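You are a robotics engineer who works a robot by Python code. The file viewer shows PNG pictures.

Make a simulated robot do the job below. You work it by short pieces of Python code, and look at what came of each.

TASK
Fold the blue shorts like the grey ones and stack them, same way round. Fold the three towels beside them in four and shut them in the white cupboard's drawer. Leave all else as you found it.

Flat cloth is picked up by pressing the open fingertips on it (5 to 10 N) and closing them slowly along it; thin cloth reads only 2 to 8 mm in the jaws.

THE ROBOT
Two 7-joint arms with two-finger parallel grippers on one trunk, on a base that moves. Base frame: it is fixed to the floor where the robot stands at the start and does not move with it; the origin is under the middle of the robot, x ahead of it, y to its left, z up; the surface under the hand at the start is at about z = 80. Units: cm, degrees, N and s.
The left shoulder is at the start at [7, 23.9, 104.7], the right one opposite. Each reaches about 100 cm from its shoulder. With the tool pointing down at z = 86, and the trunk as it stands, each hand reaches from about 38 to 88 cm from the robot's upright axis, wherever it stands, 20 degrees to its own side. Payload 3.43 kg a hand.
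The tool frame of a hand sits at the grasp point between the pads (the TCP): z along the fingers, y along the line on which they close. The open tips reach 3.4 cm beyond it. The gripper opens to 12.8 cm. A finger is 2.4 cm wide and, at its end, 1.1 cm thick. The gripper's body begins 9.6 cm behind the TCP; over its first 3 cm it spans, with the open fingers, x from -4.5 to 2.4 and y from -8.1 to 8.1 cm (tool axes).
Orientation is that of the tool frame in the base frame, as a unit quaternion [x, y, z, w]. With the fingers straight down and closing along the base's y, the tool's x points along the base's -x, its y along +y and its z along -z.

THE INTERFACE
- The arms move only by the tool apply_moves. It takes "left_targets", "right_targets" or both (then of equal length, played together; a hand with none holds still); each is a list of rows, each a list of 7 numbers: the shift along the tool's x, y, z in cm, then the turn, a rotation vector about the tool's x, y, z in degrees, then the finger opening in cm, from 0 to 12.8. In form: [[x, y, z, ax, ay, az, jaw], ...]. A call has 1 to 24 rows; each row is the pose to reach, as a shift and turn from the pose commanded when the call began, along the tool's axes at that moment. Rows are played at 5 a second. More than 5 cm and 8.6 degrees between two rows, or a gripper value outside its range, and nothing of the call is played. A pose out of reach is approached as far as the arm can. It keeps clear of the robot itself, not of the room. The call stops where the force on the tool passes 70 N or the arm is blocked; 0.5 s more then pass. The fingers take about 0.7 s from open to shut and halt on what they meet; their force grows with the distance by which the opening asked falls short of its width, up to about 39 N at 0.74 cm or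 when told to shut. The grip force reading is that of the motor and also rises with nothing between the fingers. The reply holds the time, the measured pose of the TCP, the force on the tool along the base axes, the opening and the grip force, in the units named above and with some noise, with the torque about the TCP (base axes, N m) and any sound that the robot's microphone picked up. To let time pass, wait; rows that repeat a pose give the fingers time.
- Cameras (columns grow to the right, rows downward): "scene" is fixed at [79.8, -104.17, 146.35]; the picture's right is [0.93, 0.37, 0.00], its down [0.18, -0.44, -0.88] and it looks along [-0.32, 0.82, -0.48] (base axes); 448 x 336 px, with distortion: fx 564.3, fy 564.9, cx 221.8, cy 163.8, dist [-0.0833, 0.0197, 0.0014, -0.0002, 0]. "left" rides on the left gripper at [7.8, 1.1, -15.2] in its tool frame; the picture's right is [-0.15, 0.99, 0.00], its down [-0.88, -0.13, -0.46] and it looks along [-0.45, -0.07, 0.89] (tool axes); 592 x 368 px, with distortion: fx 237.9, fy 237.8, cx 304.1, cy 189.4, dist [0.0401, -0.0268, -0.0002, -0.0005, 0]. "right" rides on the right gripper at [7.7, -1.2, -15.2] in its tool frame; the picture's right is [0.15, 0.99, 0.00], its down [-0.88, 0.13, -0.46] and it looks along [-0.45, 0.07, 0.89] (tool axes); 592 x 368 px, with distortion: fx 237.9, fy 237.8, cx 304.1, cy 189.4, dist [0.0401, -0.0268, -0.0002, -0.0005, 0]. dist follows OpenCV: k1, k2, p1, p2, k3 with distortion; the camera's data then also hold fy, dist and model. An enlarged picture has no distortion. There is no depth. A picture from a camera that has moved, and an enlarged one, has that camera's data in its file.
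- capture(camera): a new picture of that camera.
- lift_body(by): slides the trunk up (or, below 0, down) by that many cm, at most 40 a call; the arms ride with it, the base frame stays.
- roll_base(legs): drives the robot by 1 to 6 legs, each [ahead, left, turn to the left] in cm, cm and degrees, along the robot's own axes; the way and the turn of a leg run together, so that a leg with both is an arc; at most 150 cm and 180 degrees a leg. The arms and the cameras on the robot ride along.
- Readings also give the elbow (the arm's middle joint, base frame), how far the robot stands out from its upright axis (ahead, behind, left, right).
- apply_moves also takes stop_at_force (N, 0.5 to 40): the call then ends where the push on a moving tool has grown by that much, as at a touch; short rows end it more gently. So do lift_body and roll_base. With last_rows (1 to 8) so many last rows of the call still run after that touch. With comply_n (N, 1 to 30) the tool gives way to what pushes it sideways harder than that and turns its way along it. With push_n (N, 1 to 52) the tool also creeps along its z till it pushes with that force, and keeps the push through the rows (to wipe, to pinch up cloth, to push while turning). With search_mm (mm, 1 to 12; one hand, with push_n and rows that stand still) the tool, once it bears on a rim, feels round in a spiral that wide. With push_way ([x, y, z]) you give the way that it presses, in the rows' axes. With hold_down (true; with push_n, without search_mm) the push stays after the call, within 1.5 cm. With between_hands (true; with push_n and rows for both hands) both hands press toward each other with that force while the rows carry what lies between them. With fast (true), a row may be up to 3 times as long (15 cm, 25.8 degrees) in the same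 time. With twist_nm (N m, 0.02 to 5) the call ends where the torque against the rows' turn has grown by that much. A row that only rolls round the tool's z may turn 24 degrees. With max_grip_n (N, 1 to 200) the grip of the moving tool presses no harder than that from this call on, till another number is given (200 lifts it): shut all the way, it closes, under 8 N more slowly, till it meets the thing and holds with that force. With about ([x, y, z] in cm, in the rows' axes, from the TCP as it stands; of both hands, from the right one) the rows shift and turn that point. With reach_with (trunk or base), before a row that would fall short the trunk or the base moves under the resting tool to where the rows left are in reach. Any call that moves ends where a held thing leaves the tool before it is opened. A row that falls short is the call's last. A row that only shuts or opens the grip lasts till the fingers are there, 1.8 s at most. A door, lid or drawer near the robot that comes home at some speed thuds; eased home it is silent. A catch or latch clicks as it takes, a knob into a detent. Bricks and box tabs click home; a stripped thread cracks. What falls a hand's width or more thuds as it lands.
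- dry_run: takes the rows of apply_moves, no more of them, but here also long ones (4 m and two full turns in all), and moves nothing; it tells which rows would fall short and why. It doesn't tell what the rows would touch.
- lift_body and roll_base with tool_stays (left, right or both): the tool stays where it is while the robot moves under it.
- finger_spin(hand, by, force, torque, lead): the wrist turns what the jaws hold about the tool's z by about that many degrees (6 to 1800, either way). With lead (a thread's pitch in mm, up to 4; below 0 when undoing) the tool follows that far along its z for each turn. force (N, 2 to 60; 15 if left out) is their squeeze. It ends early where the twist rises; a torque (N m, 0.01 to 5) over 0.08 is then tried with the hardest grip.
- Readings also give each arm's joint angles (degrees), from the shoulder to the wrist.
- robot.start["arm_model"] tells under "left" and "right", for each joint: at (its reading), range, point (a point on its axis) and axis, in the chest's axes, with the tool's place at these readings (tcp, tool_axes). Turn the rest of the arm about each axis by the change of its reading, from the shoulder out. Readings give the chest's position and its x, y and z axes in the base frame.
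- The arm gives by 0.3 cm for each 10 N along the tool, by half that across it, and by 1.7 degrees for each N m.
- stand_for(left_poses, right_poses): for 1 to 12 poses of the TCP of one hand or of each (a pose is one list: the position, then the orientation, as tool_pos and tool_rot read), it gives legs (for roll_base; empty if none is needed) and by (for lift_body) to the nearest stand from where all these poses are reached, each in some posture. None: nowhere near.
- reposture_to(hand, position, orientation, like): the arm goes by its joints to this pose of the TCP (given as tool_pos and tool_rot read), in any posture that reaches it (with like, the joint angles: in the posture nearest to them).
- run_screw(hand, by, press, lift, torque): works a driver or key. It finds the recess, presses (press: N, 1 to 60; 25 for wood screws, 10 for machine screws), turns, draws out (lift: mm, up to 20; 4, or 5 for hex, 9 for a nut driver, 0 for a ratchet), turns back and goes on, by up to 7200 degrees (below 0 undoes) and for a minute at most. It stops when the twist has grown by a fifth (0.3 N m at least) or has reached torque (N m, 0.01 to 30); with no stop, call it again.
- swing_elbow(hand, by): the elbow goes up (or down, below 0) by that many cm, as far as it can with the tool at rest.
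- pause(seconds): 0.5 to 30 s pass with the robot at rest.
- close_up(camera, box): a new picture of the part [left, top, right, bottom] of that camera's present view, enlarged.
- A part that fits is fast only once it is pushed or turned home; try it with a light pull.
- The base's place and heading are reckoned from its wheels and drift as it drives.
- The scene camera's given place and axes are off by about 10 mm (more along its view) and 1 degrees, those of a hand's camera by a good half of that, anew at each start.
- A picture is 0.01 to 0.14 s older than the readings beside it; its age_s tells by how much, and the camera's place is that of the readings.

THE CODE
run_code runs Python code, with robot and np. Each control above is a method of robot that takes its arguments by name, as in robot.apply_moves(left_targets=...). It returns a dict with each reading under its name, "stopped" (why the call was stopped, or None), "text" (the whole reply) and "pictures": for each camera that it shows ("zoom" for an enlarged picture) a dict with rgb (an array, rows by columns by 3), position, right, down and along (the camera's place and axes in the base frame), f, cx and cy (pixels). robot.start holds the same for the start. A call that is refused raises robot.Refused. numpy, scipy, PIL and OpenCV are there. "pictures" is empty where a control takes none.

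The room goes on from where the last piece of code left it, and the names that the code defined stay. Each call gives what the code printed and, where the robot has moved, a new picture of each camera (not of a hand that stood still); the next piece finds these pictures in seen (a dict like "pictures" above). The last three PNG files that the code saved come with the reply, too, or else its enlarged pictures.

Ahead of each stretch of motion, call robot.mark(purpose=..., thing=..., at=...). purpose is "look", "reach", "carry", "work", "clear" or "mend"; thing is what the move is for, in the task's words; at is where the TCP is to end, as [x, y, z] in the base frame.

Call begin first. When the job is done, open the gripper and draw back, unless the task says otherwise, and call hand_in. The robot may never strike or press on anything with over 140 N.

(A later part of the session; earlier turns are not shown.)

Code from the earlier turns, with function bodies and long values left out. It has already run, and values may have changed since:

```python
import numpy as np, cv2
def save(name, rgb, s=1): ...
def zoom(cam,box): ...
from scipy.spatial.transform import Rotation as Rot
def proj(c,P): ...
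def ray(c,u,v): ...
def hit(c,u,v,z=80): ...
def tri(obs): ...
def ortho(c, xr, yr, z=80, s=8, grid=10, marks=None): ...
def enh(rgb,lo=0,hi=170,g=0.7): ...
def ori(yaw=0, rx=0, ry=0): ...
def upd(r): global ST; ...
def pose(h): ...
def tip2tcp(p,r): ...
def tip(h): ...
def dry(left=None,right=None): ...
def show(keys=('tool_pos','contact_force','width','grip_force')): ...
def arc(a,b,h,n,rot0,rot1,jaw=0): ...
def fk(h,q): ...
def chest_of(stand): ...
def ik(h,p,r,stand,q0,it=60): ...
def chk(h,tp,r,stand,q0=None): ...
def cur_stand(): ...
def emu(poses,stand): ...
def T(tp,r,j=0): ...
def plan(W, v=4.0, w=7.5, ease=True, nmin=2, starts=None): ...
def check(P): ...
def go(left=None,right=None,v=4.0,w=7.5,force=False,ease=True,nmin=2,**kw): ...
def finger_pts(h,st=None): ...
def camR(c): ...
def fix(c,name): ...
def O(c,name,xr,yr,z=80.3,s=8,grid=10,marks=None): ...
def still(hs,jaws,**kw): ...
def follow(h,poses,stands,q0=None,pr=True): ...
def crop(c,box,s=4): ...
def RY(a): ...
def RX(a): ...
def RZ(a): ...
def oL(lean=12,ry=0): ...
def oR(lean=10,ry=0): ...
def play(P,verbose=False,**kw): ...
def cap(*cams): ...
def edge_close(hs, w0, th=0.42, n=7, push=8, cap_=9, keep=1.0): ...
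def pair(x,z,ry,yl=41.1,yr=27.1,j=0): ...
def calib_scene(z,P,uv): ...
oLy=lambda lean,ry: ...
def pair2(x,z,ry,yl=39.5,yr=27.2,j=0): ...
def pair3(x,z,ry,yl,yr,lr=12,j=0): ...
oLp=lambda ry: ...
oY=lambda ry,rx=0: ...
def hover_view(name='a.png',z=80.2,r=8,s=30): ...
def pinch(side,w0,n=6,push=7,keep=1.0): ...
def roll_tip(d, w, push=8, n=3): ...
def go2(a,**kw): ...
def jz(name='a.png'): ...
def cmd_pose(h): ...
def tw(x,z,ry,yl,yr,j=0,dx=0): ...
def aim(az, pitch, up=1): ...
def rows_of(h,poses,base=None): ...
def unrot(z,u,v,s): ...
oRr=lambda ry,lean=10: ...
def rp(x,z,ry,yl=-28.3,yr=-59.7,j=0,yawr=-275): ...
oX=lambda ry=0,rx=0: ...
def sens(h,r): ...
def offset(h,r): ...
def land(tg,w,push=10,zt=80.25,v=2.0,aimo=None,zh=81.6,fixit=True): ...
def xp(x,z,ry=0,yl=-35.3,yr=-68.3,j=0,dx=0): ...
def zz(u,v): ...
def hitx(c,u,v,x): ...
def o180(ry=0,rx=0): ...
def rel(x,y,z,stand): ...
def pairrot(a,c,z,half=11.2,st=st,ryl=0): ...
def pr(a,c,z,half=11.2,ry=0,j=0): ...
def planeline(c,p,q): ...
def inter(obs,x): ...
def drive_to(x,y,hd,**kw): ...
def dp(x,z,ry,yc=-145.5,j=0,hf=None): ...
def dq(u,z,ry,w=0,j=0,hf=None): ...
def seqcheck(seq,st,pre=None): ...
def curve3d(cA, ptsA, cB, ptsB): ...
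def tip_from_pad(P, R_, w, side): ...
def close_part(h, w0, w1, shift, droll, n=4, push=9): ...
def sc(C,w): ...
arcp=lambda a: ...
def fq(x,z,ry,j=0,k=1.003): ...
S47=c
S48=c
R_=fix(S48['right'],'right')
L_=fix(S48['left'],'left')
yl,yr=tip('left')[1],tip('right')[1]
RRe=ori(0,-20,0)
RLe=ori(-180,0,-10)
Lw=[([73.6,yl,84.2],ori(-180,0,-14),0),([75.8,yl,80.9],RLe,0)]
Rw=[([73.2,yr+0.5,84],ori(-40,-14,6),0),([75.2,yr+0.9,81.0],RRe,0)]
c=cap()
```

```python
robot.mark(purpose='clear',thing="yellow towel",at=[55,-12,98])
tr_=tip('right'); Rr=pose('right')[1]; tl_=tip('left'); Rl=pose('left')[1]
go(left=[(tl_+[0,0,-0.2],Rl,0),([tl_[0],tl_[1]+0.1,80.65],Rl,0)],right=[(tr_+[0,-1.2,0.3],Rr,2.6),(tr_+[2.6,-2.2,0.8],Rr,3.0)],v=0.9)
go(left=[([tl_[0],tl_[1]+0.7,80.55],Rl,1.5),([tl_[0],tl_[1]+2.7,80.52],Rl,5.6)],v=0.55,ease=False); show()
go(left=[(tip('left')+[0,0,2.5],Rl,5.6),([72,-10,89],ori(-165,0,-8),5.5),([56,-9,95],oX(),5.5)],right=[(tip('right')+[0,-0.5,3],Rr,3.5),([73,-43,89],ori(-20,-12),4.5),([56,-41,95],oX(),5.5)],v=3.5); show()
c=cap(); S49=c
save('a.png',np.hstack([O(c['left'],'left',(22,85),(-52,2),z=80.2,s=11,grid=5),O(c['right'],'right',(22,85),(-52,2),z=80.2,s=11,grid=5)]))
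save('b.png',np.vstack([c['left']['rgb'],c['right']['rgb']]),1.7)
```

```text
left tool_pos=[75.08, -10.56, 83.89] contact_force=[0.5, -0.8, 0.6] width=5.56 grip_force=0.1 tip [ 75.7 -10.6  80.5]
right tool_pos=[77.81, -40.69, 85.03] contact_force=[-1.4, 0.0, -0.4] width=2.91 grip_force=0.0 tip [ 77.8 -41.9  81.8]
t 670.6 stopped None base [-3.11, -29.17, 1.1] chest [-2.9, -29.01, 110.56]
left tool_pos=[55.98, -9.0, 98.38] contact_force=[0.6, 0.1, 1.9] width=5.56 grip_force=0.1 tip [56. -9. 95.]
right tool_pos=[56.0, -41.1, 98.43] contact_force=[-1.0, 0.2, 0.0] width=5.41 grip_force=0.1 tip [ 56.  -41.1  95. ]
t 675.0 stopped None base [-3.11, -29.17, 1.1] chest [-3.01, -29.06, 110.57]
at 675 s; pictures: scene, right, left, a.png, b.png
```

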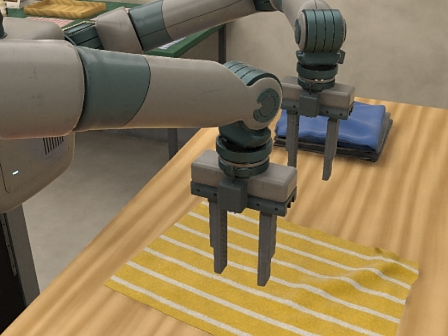

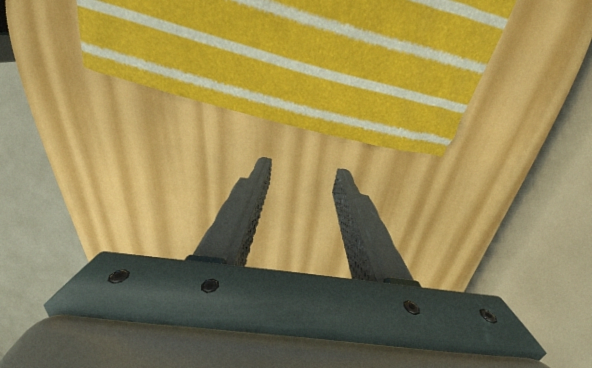

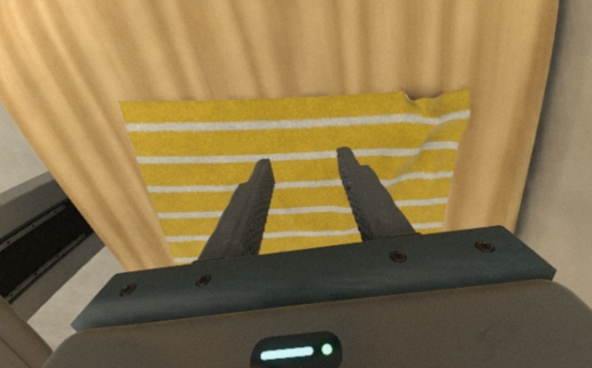

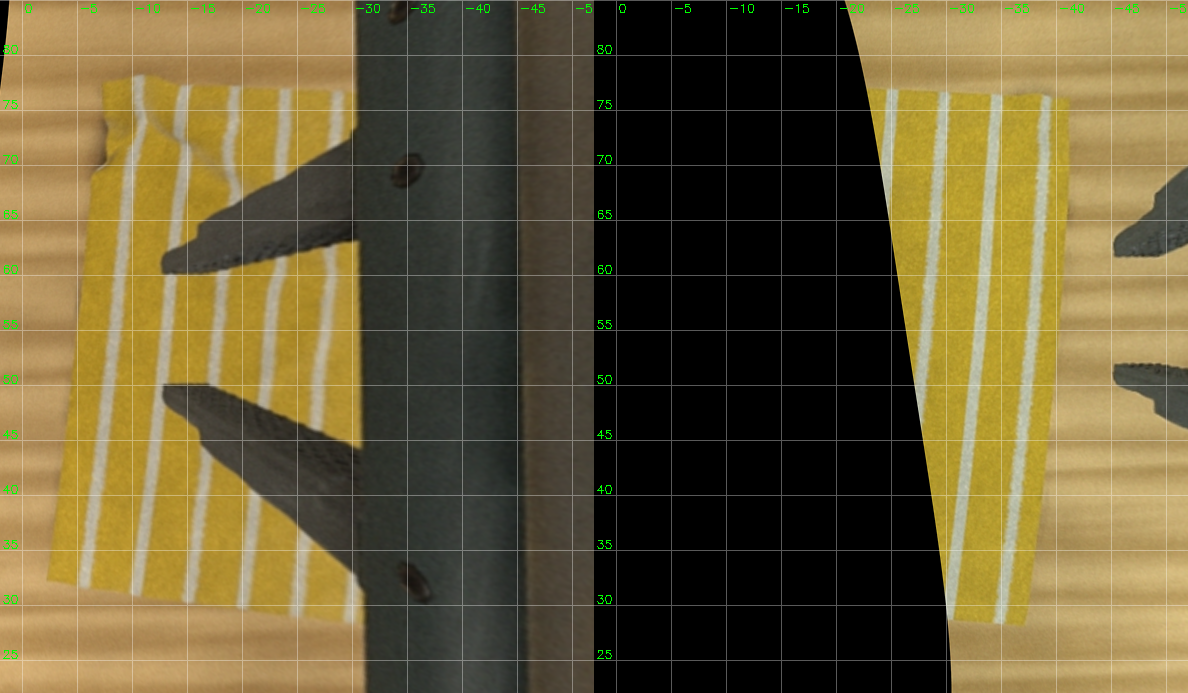

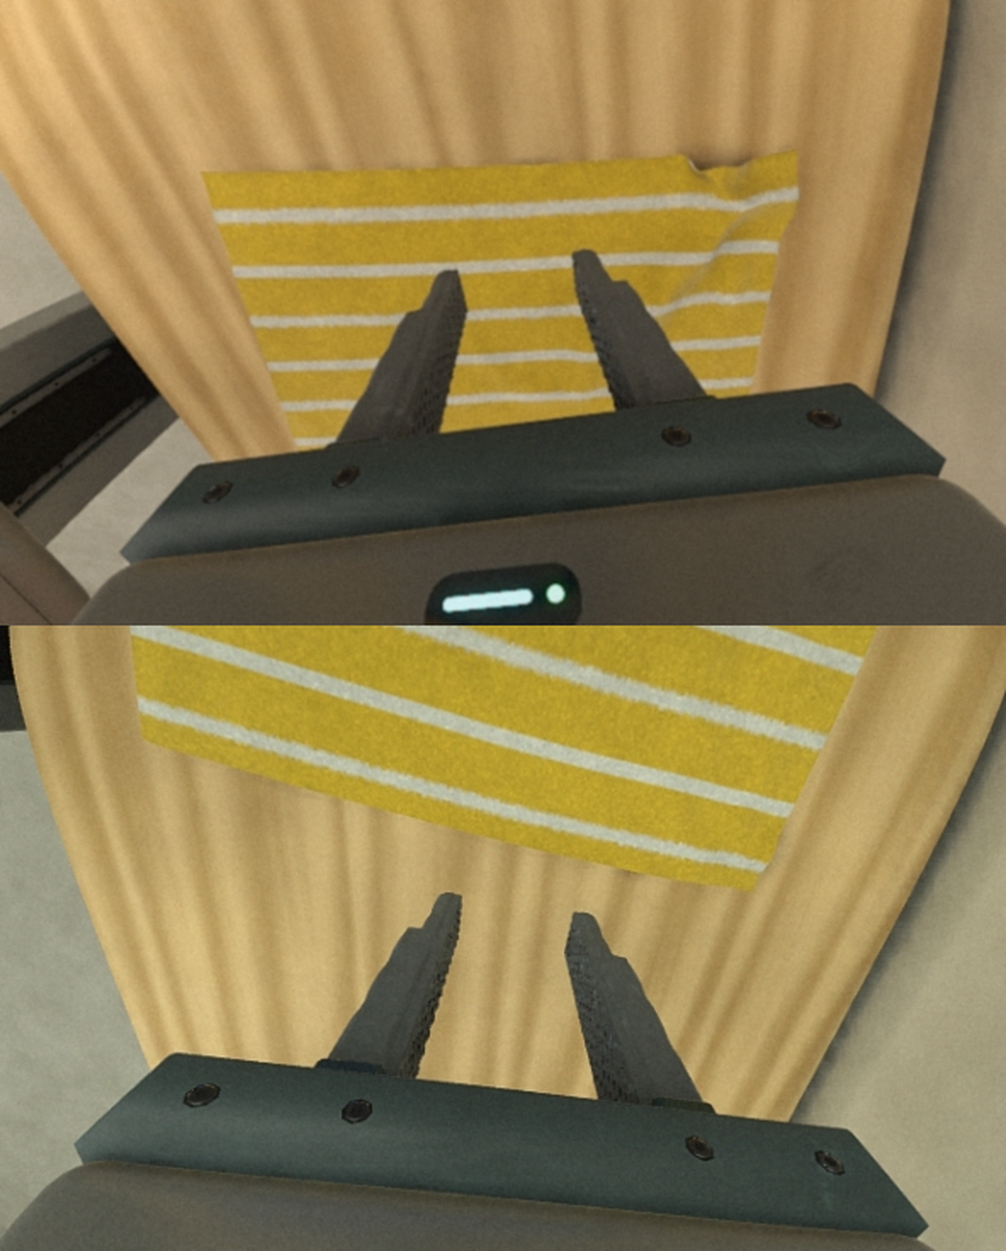

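```python
Rg=ori(-96.7)
robot.mark(purpose='reach',thing='yellow towel (middle of its long edges)',at=[57.5,-6.5,83.6])
land({'left':((57.5,-6.5),Rg),'right':((53.6,-38.55),Rg)},5.5,zt={'left':80.2,'right':80.1},v=3.0)
jz('a.png')
robot.mark(purpose='work',thing='yellow towel (pinch for the first fold)',at=[57.5,-6.5,83.6])
pinch({'left':0,'right':0},5.4,n=10,push=10); show(); jz('b.png')
```

```text
['left_mean force: [0.87, -0.43, 1.52]', 'right_mean force: [-0.9, 0.31, 0.03]']
['left_mean force: [0.3, 0.0, 8.19]', 'right_mean force: [-1.55, -0.53, 7.61]']
left F 6.7 offset -0.6 of 3.1 tip [57.48 -6.53 80.21] slope 0.26
right F 7.6 offset -0.8 of 3.1 tip [ 53.63 -38.51  80.07] slope 0.09
left tool_pos=[57.57, -6.6, 83.6] contact_force=[0.4, -1.3, 9.7] width=0.49 grip_force=3.8 tip [57.6 -6.6 80.2]
right tool_pos=[53.7, -38.51, 83.48] contact_force=[-0.1, 0.5, 9.0] width=0.55 grip_force=5.8 tip [ 53.7 -38.5  80.1]
t 681.6 stopped None base [-3.11, -29.17, 1.1] chest [-3.14, -29.07, 110.57]
at 682 s; pictures: scene, right, left, a.png, b.png
```

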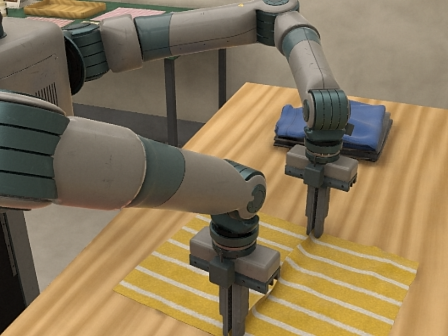

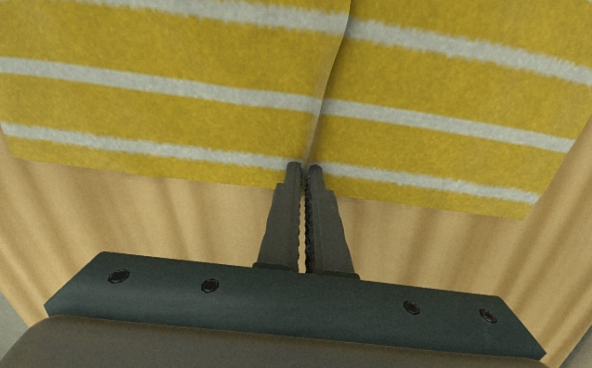

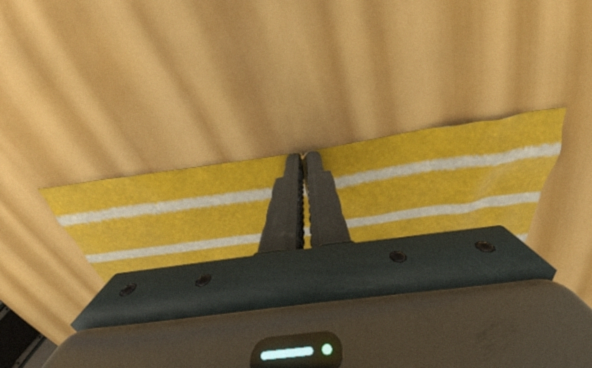

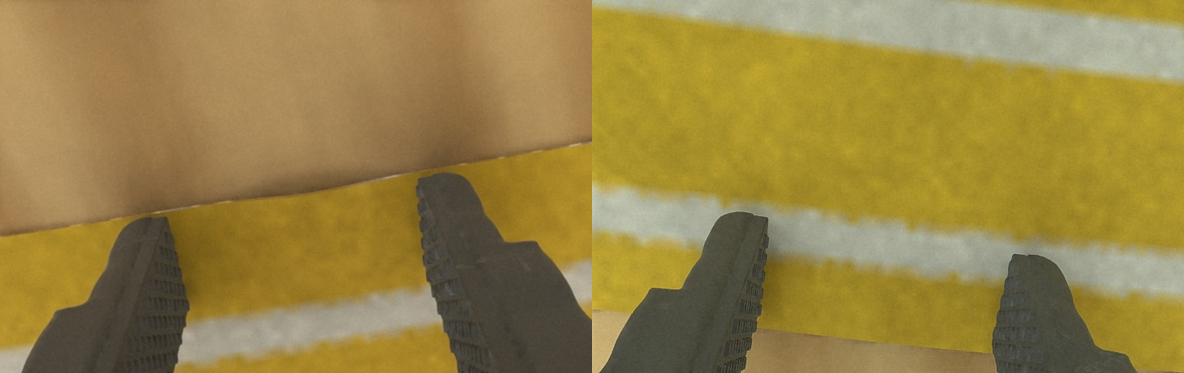

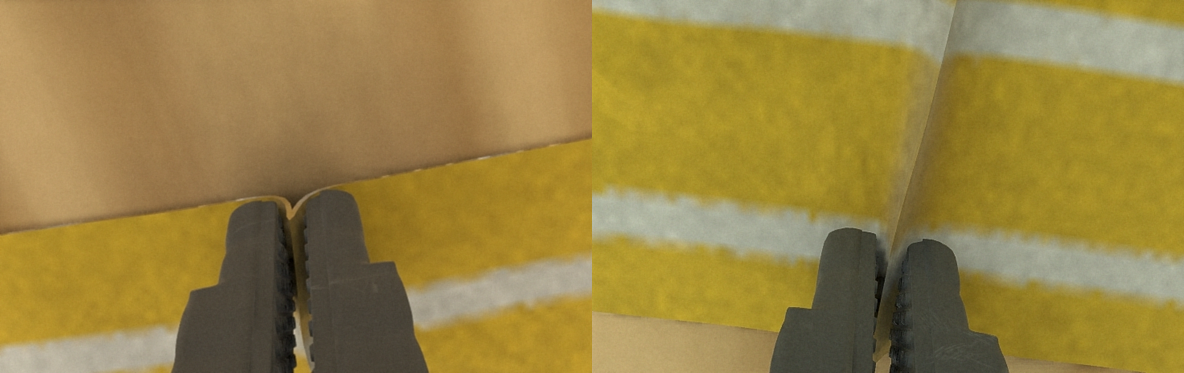

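```python
tl_,tr_=tip('left'),tip('right'); mid=(tl_+tr_)/2; hv=(tl_-tr_)/2; hv[2]=0; hl=np.linalg.norm(hv); a0=np.degrees(np.arctan2(hv[1],hv[0]))-90; print(mid,hl,a0)
def fy(x,y,z,ry,a,j=0,k=1.003):
    M=Rot.from_euler('z',a,degrees=True); c_=np.array([x,y,z]); v_=M.apply([0,hl*k,0]); return (c_+v_,M*oX(ry),j),(c_-v_,M*oX(ry),j)
a1=2; yc=lambda x:-26+(x-50)*np.tan(np.radians(a1))
seqA=[fy(mid[0],mid[1],84,0,a0),fy(mid[0]+0.5,mid[1],99,0,a0),fy(61,-24,105.5,-5,-3),fy(73.5,yc(73.5),105.5,-14,a1),fy(75,yc(75),102,-16,a1),fy(68,yc(68),97.8,-19,a1)]
for xe,rye in[(47,-20),(48.5,-20),(50,-20),(52,-20)]:
    seqB=[fy(xe+9,yc(xe+9),89.5,rye,a1),fy(xe,yc(xe),81.6,rye,a1)]; seqC=[fy(xe-1.6,yc(xe),85,rye,a1,2.8),fy(xe+2,yc(xe),92,-8,a1,4.5)]
    S_=seqA+seqB+seqC
    if check(plan({'left':[s[0] for s in seqA[-1:]+seqB+seqC],'right':[s[1] for s in seqA[-1:]+seqB+seqC]})): break
print(xe)
robot.mark(purpose='work',thing='yellow towel (first fold)',at=[xe-1,-10,85])
go2(seqA,v=3); show()
c=cap(); save('a.png',zoom('scene',[200,130,448,336])['rgb'],2); save('b.png',np.vstack([c['left']['rgb'],c['right']['rgb']]),1.5)
```

```text
[ 55.64431858 -22.56037401  80.14003401] 16.062021671738844 -6.899940060137141
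47
left tool_pos=[66.29, -9.2, 100.81] contact_force=[-0.1, 0.0, 1.2] width=0.23 grip_force=39.3 tip [67.4 -9.2 97.6]
right tool_pos=[67.43, -41.51, 100.77] contact_force=[-0.8, 0.0, 0.0] width=0.23 grip_force=38.8 tip [ 68.5 -41.5  97.5]
t 686.4 stopped None base [-3.11, -29.17, 1.1] chest [-2.98, -29.07, 110.56]
at 687 s; pictures: scene, right, left, a.png, b.png
```

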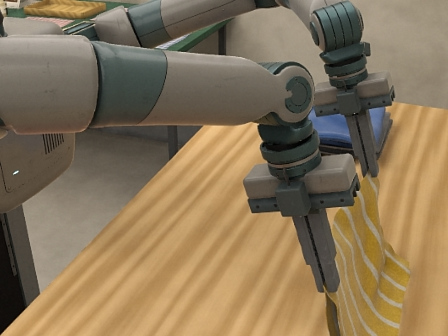

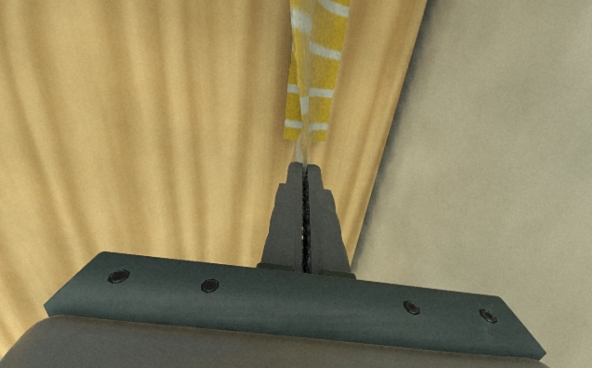

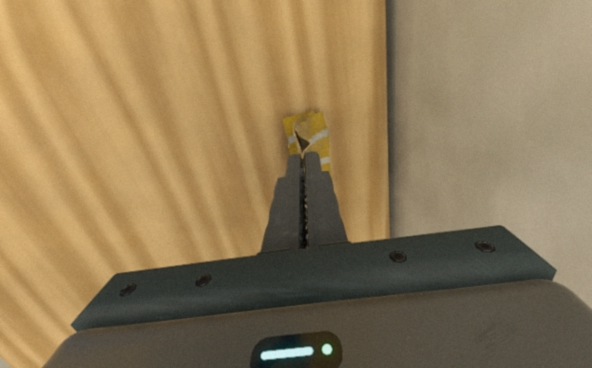

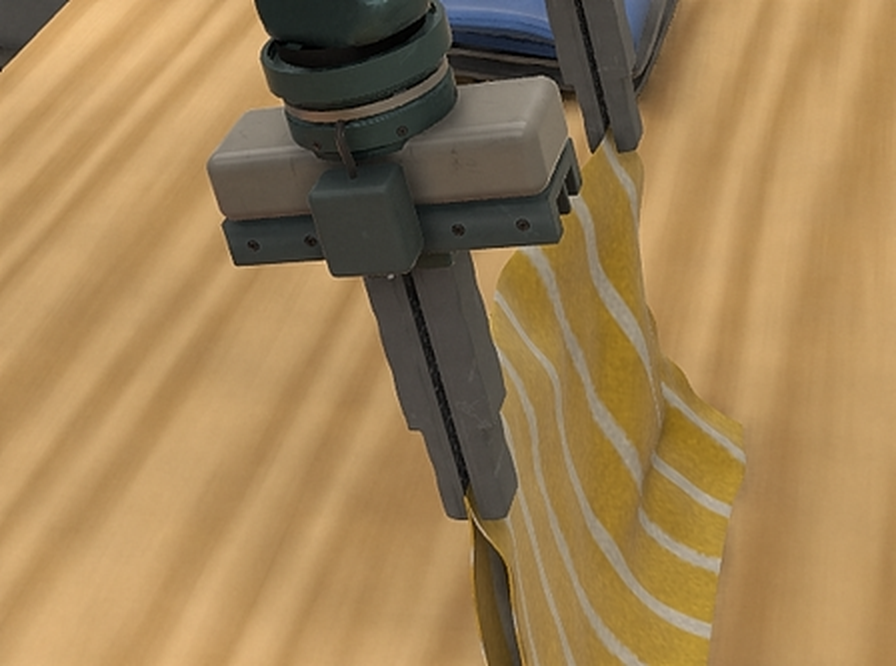

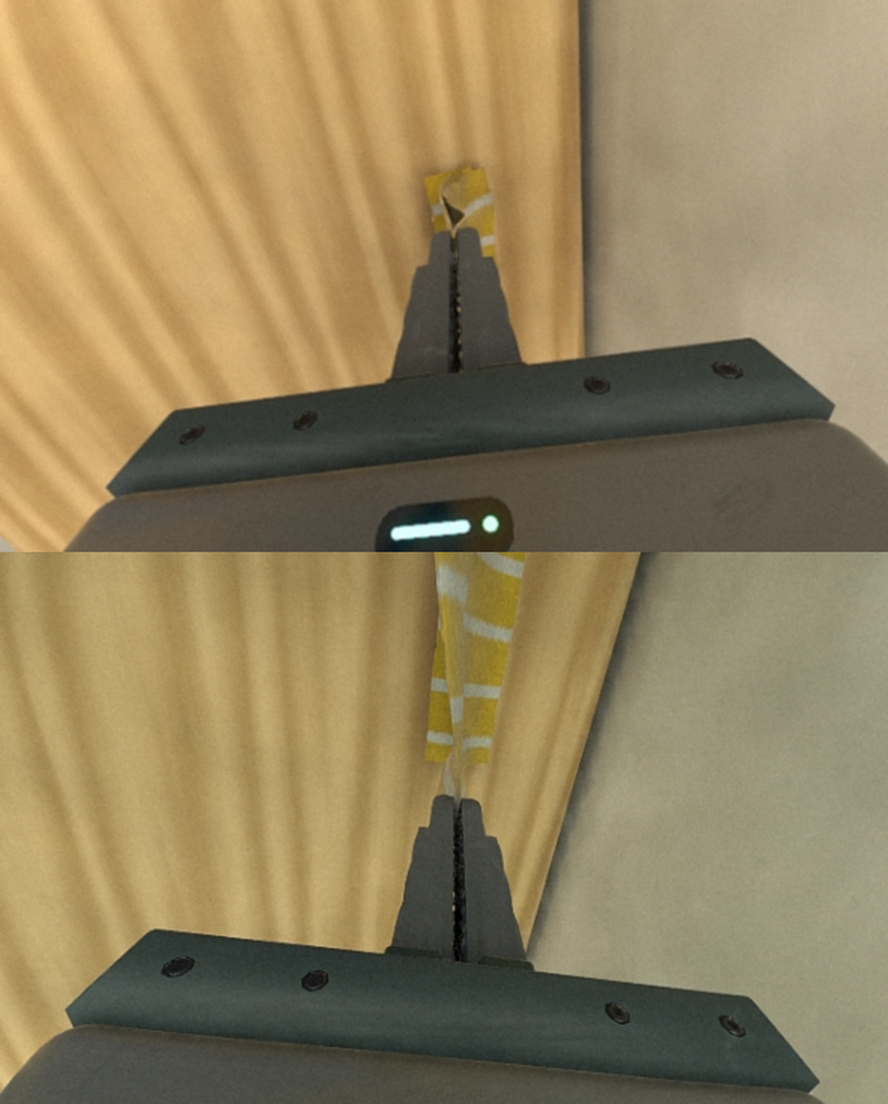

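```python
robot.mark(purpose='mend',thing='yellow towel (first fold)',at=[66,-9,101])
seqA2=[fy(70,yc(70),106.5,-15,a1),fy(77,yc(77),106.5,-15,a1),fy(76.5,yc(76.5),104.3,-16,a1),fy(73,yc(73),102,-17,a1),fy(66.5,yc(66.5),98.3,-19,a1)]
go2(seqA2,v=2.0); show()
c=cap(); jz('a.png'); save('b.png',np.vstack([c['left']['rgb'],c['right']['rgb']]),1.5)
```

```text
left tool_pos=[64.84, -9.38, 101.53] contact_force=[-0.6, 0.1, 1.5] width=0.23 grip_force=39.2 tip [65.9 -9.3 98.3]
right tool_pos=[65.92, -41.6, 101.51] contact_force=[-0.7, 0.4, -0.2] width=0.23 grip_force=39.2 tip [ 67.  -41.5  98.3]
t 690.8 stopped None base [-3.11, -29.17, 1.1] chest [-3.0, -29.08, 110.61]
at 691 s; pictures: scene, right, left, a.png, b.png
```

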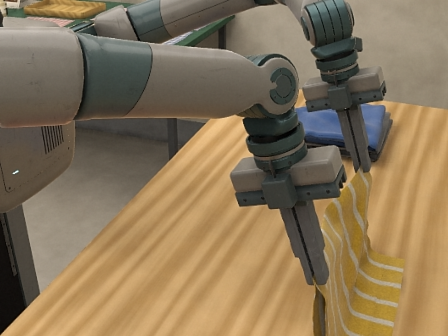

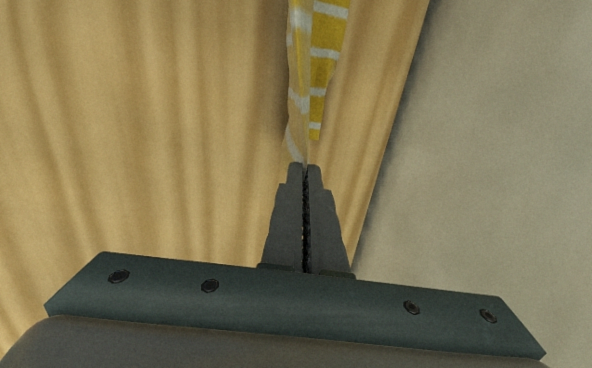

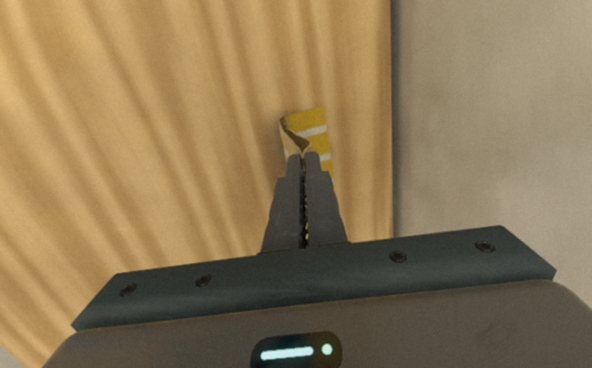

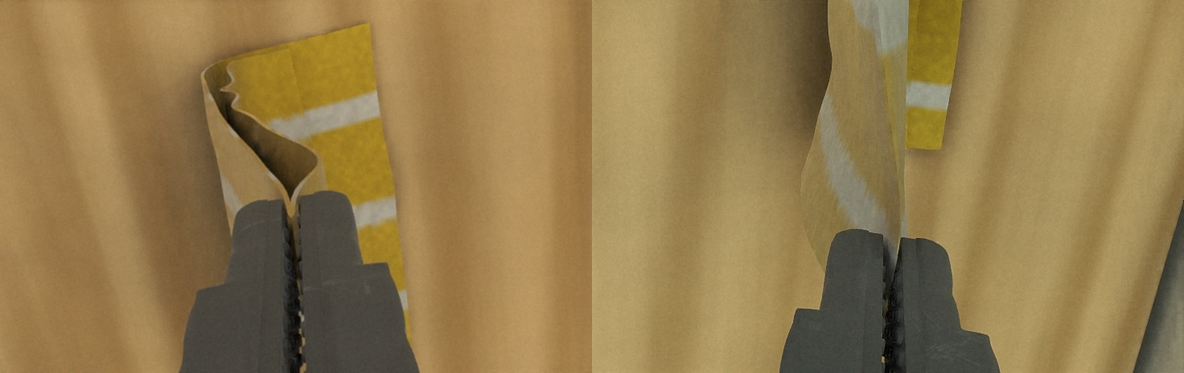

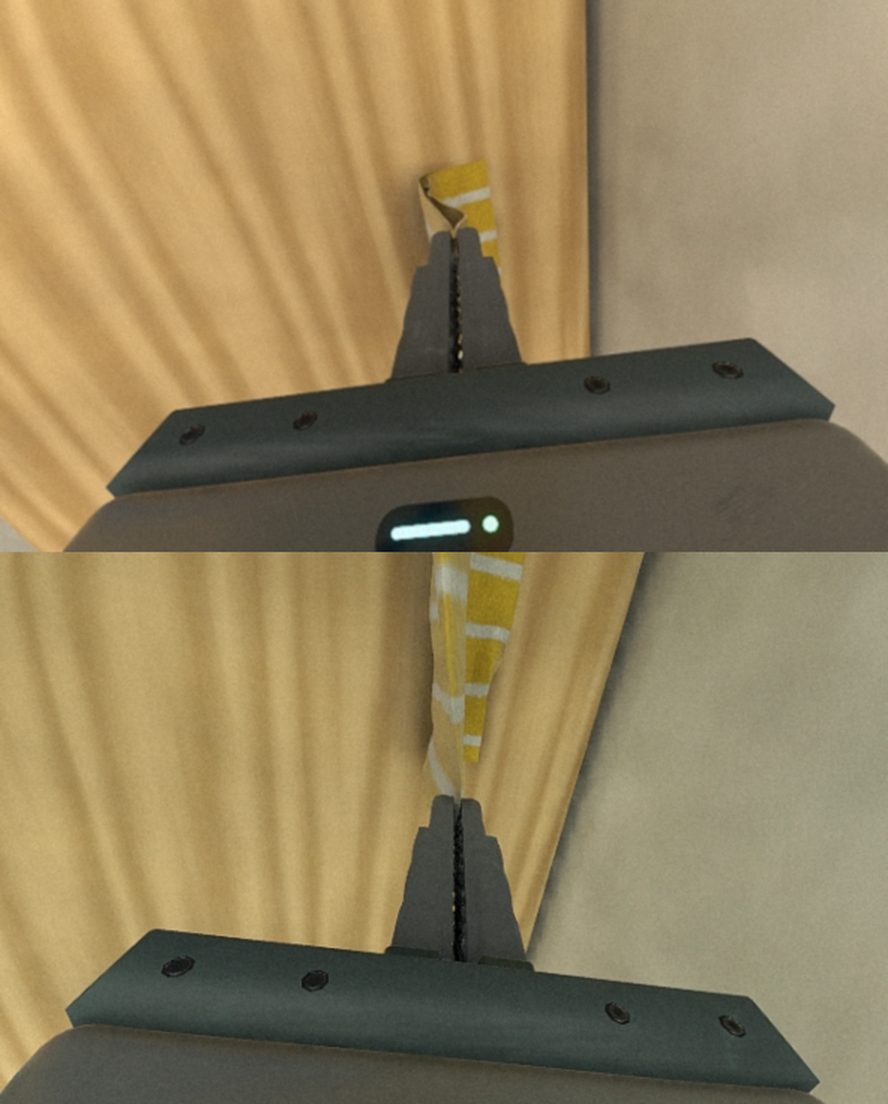

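```python
robot.mark(purpose='work',thing='yellow towel (first fold)',at=[46,-10,85])
go2(seqB,v=2.5); show()
c=cap(); save('a.png',np.hstack([O(c['left'],'left',(40,80),(-50,-4),z=80.25,s=13,grid=5),O(c['right'],'right',(40,80),(-50,-4),z=80.25,s=13,grid=5)]))
save('b.png',zoom('scene',[150,190,400,336])['rgb'],2)
```

```text
left tool_pos=[45.31, -10.12, 84.8] contact_force=[0.0, 0.3, 0.9] width=0.23 grip_force=39.1 tip [ 46.5 -10.1  81.6]
right tool_pos=[46.39, -42.24, 84.92] contact_force=[-0.7, 0.0, 0.4] width=0.23 grip_force=38.9 tip [ 47.6 -42.2  81.7]
t 694.7 stopped None base [-3.11, -29.17, 1.1] chest [-3.07, -29.08, 110.63]
at 695 s; pictures: scene, right, left, a.png, b.png
```

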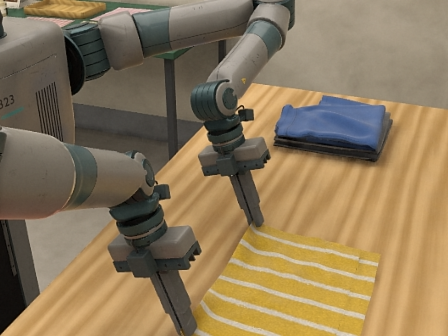

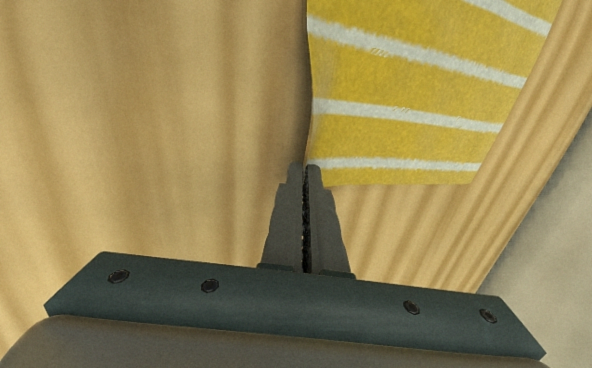

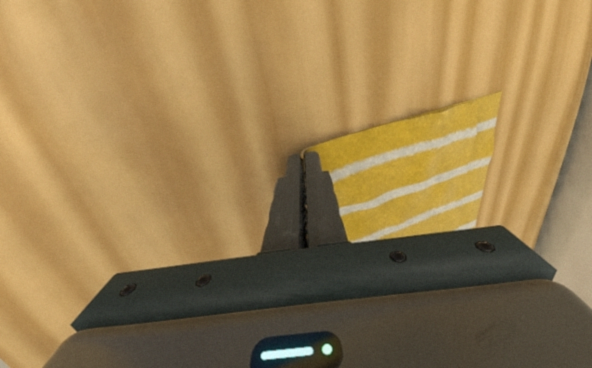

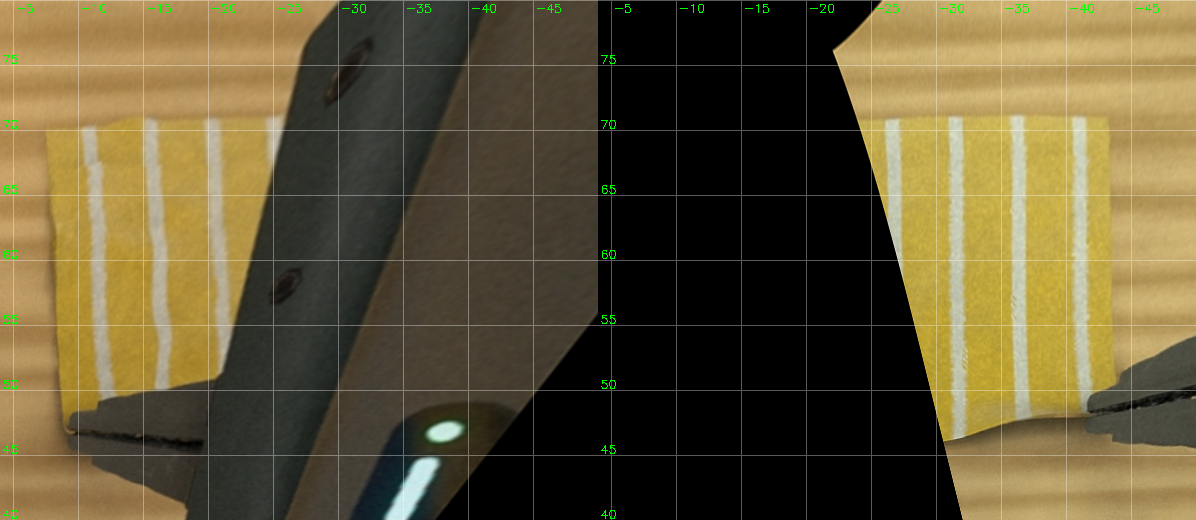

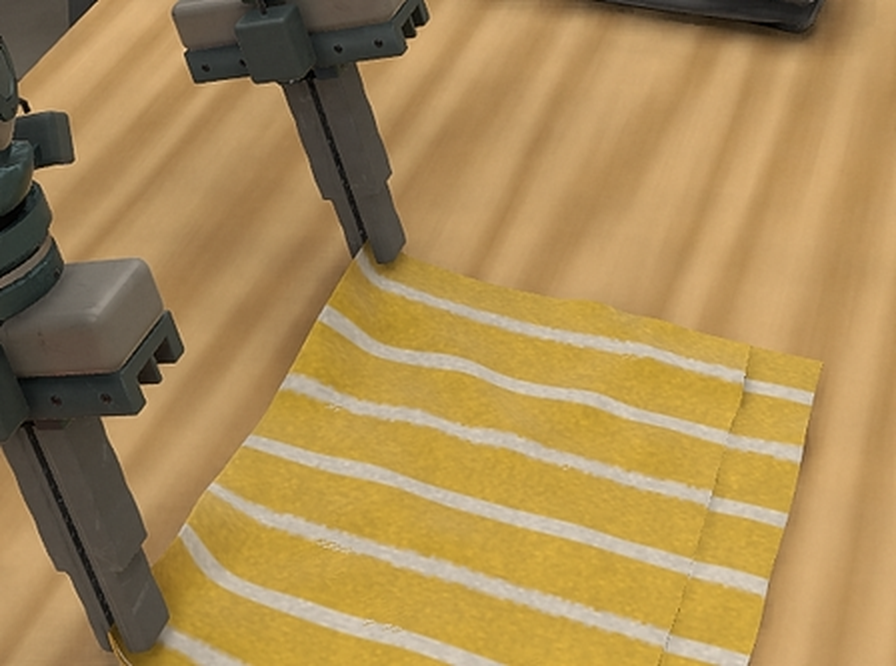

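```python
show()
import inspect
print(seqC)
p=cap('scene','left','right')
```

```text
left tool_pos=[45.31, -10.12, 84.8] contact_force=[0.0, 0.3, 0.9] width=0.23 grip_force=39.1 tip [ 46.5 -10.1  81.6]
right tool_pos=[46.39, -42.24, 84.92] contact_force=[-0.7, 0.0, 0.4] width=0.23 grip_force=38.9 tip [ 47.6 -42.2  81.7]
t 694.7 stopped None base [-3.11, -29.17, 1.1] chest [-3.07, -29.08, 110.63]
[((array([ 44.83776186, -10.00436847,  85.        ]), Rotation.from_matrix(array([[-3.48994967e-02,  9.39120185e-01,  3.41811794e-01],
                            [ 9.99390827e-01,  3.27947995e-02,  1.19363309e-02],
                            [-8.32667268e-17,  3.42020143e-01, -9.39692621e-01]])), 2.8), (array([ 45.96223814, -42.20515614,  85.        ]), Rotation.from_matrix(array([[-3.48994967e-02,  9.39120185e-01,  3.41811794e-01],
                            [ 9.99390827e-01,  3.27947995e-02,  1.19363309e-02],
                            [-8.32667268e-17,  3.42020143e-01, -9.39692621e-01]])), 2.8)), ((array([ 48.43776186, -10.00436847,  92.        ]), Rotation.from_matrix(array([[-3.48994967e-02,  9.89664824e-01,  1.39088320e-01],
                            [ 9.99390827e-01,  3.45598572e-02,  4.85707118e-03],
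                            [-2.77555756e-17,  1.39173101e-01, -9.90268069e-01]])), 4.5), (array([ 49.56223814, -42.20515614,  92.        ]), Rotation.from_matrix(array([[-3.48994967e-02,  9.89664824e-01,  1.39088320e-01],
                            [ 9.99390827e-01,  3.45598572e-02,  4.85707118e-03],
                            [-2.77555756e-17,  1.39173101e-01, -9.90268069e-01]])), 4.5))]
at 695 s; pictures: none, as the robot has not moved
```

```python
save('s.png',p['scene']['rgb'],2); save('l.png',p['left']['rgb'],2); save('r.png',p['right']['rgb'],2)
```

```text
at 695 s; pictures: s.png, l.png, r.png
```

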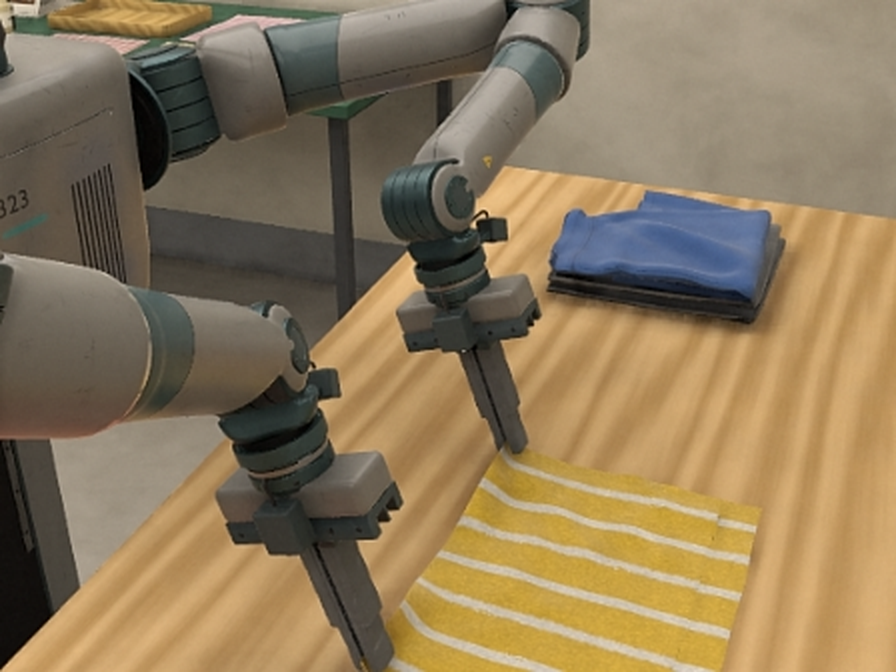

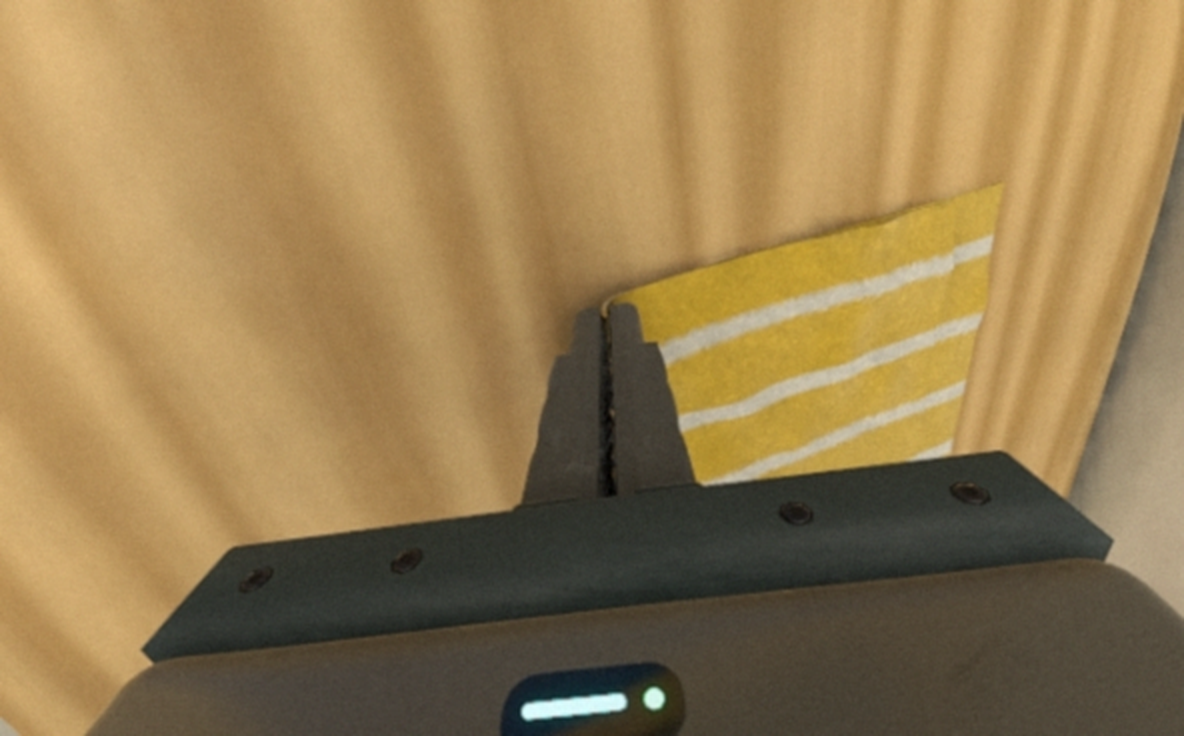

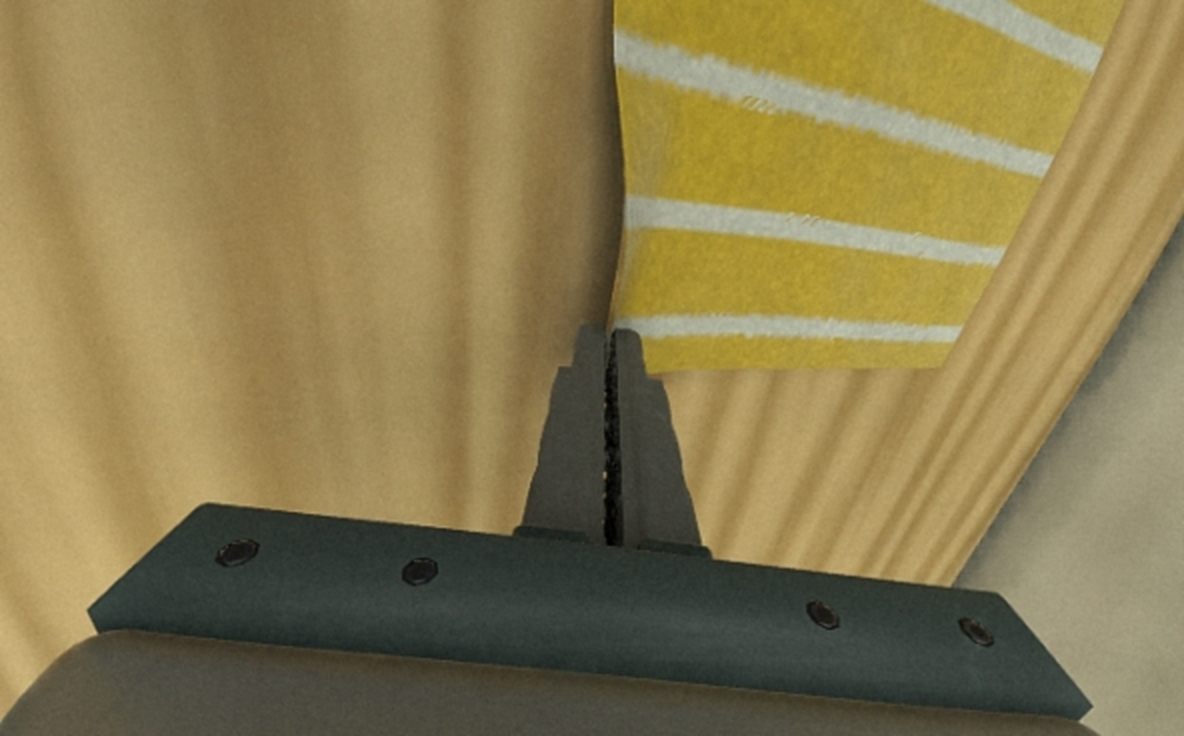

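```python
robot.mark(purpose='clear',thing='yellow towel',at=[48,-10,95])
still(['left','right'],[1.6,2.8]); go2(seqC,v=3); show()
p=cap('scene','left','right')
a=O(p['scene'],'scene',(35,80),(-52,0),80.3,14,5); b=O(p['left'],'left',(35,80),(-52,0),80.3,14,5); c=O(p['right'],'right',(35,80),(-52,0),80.3,14,5)
save('o.png',np.hstack([a,b,c]),1)
```

```text
['left_mean force: [-0.19, 0.11, 0.73]', 'right_mean force: [-0.78, 0.09, 0.24]']
left tool_pos=[47.94, -10.08, 95.33] contact_force=[-0.6, -0.3, 0.2] width=4.55 grip_force=0.1 tip [ 48.4 -10.1  92. ]
right tool_pos=[49.14, -42.23, 95.37] contact_force=[-1.5, 0.3, -0.5] width=4.55 grip_force=0.0 tip [ 49.6 -42.2  92. ]
t 697.8 stopped None base [-3.11, -29.17, 1.1] chest [-3.07, -29.08, 110.66]
at 698 s; pictures: scene, right, left
```

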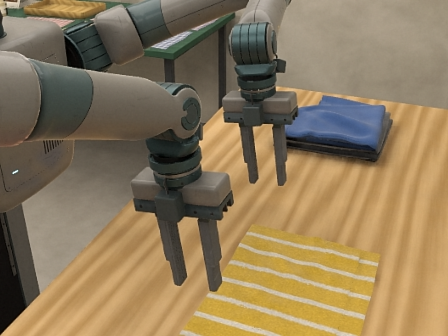

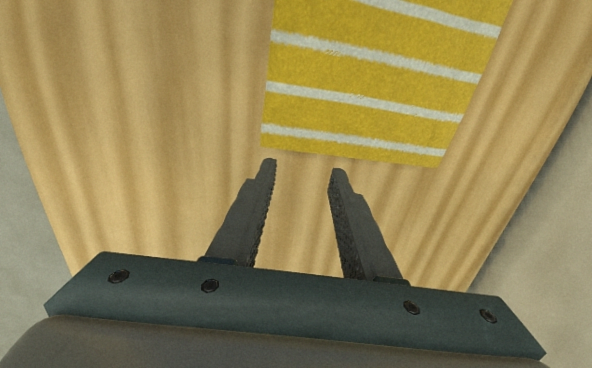

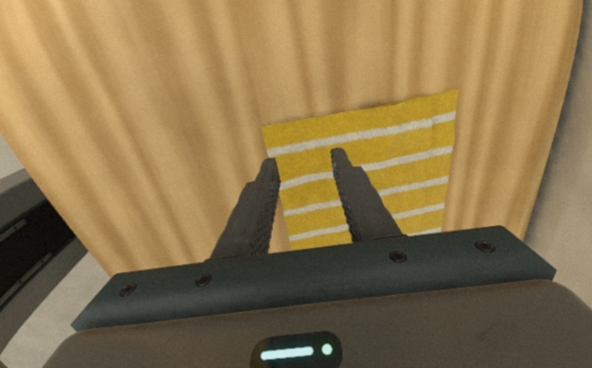

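```python
print(type(a),getattr(a,'shape',None))
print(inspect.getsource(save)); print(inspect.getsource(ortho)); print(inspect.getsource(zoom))
from PIL import Image
Image.fromarray(np.hstack([a,b,c]).astype('uint8')).save('o2.png')
```

```text
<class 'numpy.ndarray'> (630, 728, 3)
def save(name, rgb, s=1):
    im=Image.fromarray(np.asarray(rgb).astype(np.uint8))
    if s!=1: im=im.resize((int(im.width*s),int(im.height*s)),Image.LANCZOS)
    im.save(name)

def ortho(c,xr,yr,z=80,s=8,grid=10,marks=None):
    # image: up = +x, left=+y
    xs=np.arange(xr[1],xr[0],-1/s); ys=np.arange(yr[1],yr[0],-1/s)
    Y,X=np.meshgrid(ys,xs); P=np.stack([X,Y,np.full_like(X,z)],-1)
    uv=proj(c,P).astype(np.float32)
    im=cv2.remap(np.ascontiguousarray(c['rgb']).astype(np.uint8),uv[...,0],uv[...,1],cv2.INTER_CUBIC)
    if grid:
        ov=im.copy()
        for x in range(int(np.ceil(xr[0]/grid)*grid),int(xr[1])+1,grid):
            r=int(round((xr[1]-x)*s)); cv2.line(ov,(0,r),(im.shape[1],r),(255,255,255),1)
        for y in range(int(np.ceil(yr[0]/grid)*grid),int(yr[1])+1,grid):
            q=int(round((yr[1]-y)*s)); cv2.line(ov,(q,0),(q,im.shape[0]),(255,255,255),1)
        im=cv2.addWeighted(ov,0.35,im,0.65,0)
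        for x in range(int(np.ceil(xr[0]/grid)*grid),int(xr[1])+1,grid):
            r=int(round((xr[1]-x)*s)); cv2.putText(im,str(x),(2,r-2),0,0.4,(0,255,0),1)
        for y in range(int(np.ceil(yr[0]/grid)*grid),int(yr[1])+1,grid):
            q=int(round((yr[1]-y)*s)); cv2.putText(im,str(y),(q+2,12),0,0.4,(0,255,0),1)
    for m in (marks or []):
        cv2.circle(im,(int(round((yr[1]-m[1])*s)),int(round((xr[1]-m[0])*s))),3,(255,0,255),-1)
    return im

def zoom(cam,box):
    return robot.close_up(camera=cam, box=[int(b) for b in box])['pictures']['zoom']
at 698 s; pictures: none, as the robot has not moved
```

```python
import os; print(os.getcwd())
zl=zoom('left',[240,70,480,250]); zr=zoom('right',[250,0,530,180])
a=O(zl,'left',(38,78),(-50,-2),80.3,16,5); b=O(zr,'right',(38,78),(-50,-2),80.3,16,5)
save('yf1.png',np.hstack([a,b]))
save('yf2.png',zl['rgb'],1.5); save('yf3.png',zr['rgb'],1.5)
```

```text
/workdir/runs/start0
at 698 s; pictures: yf1.png, yf2.png, yf3.png
```

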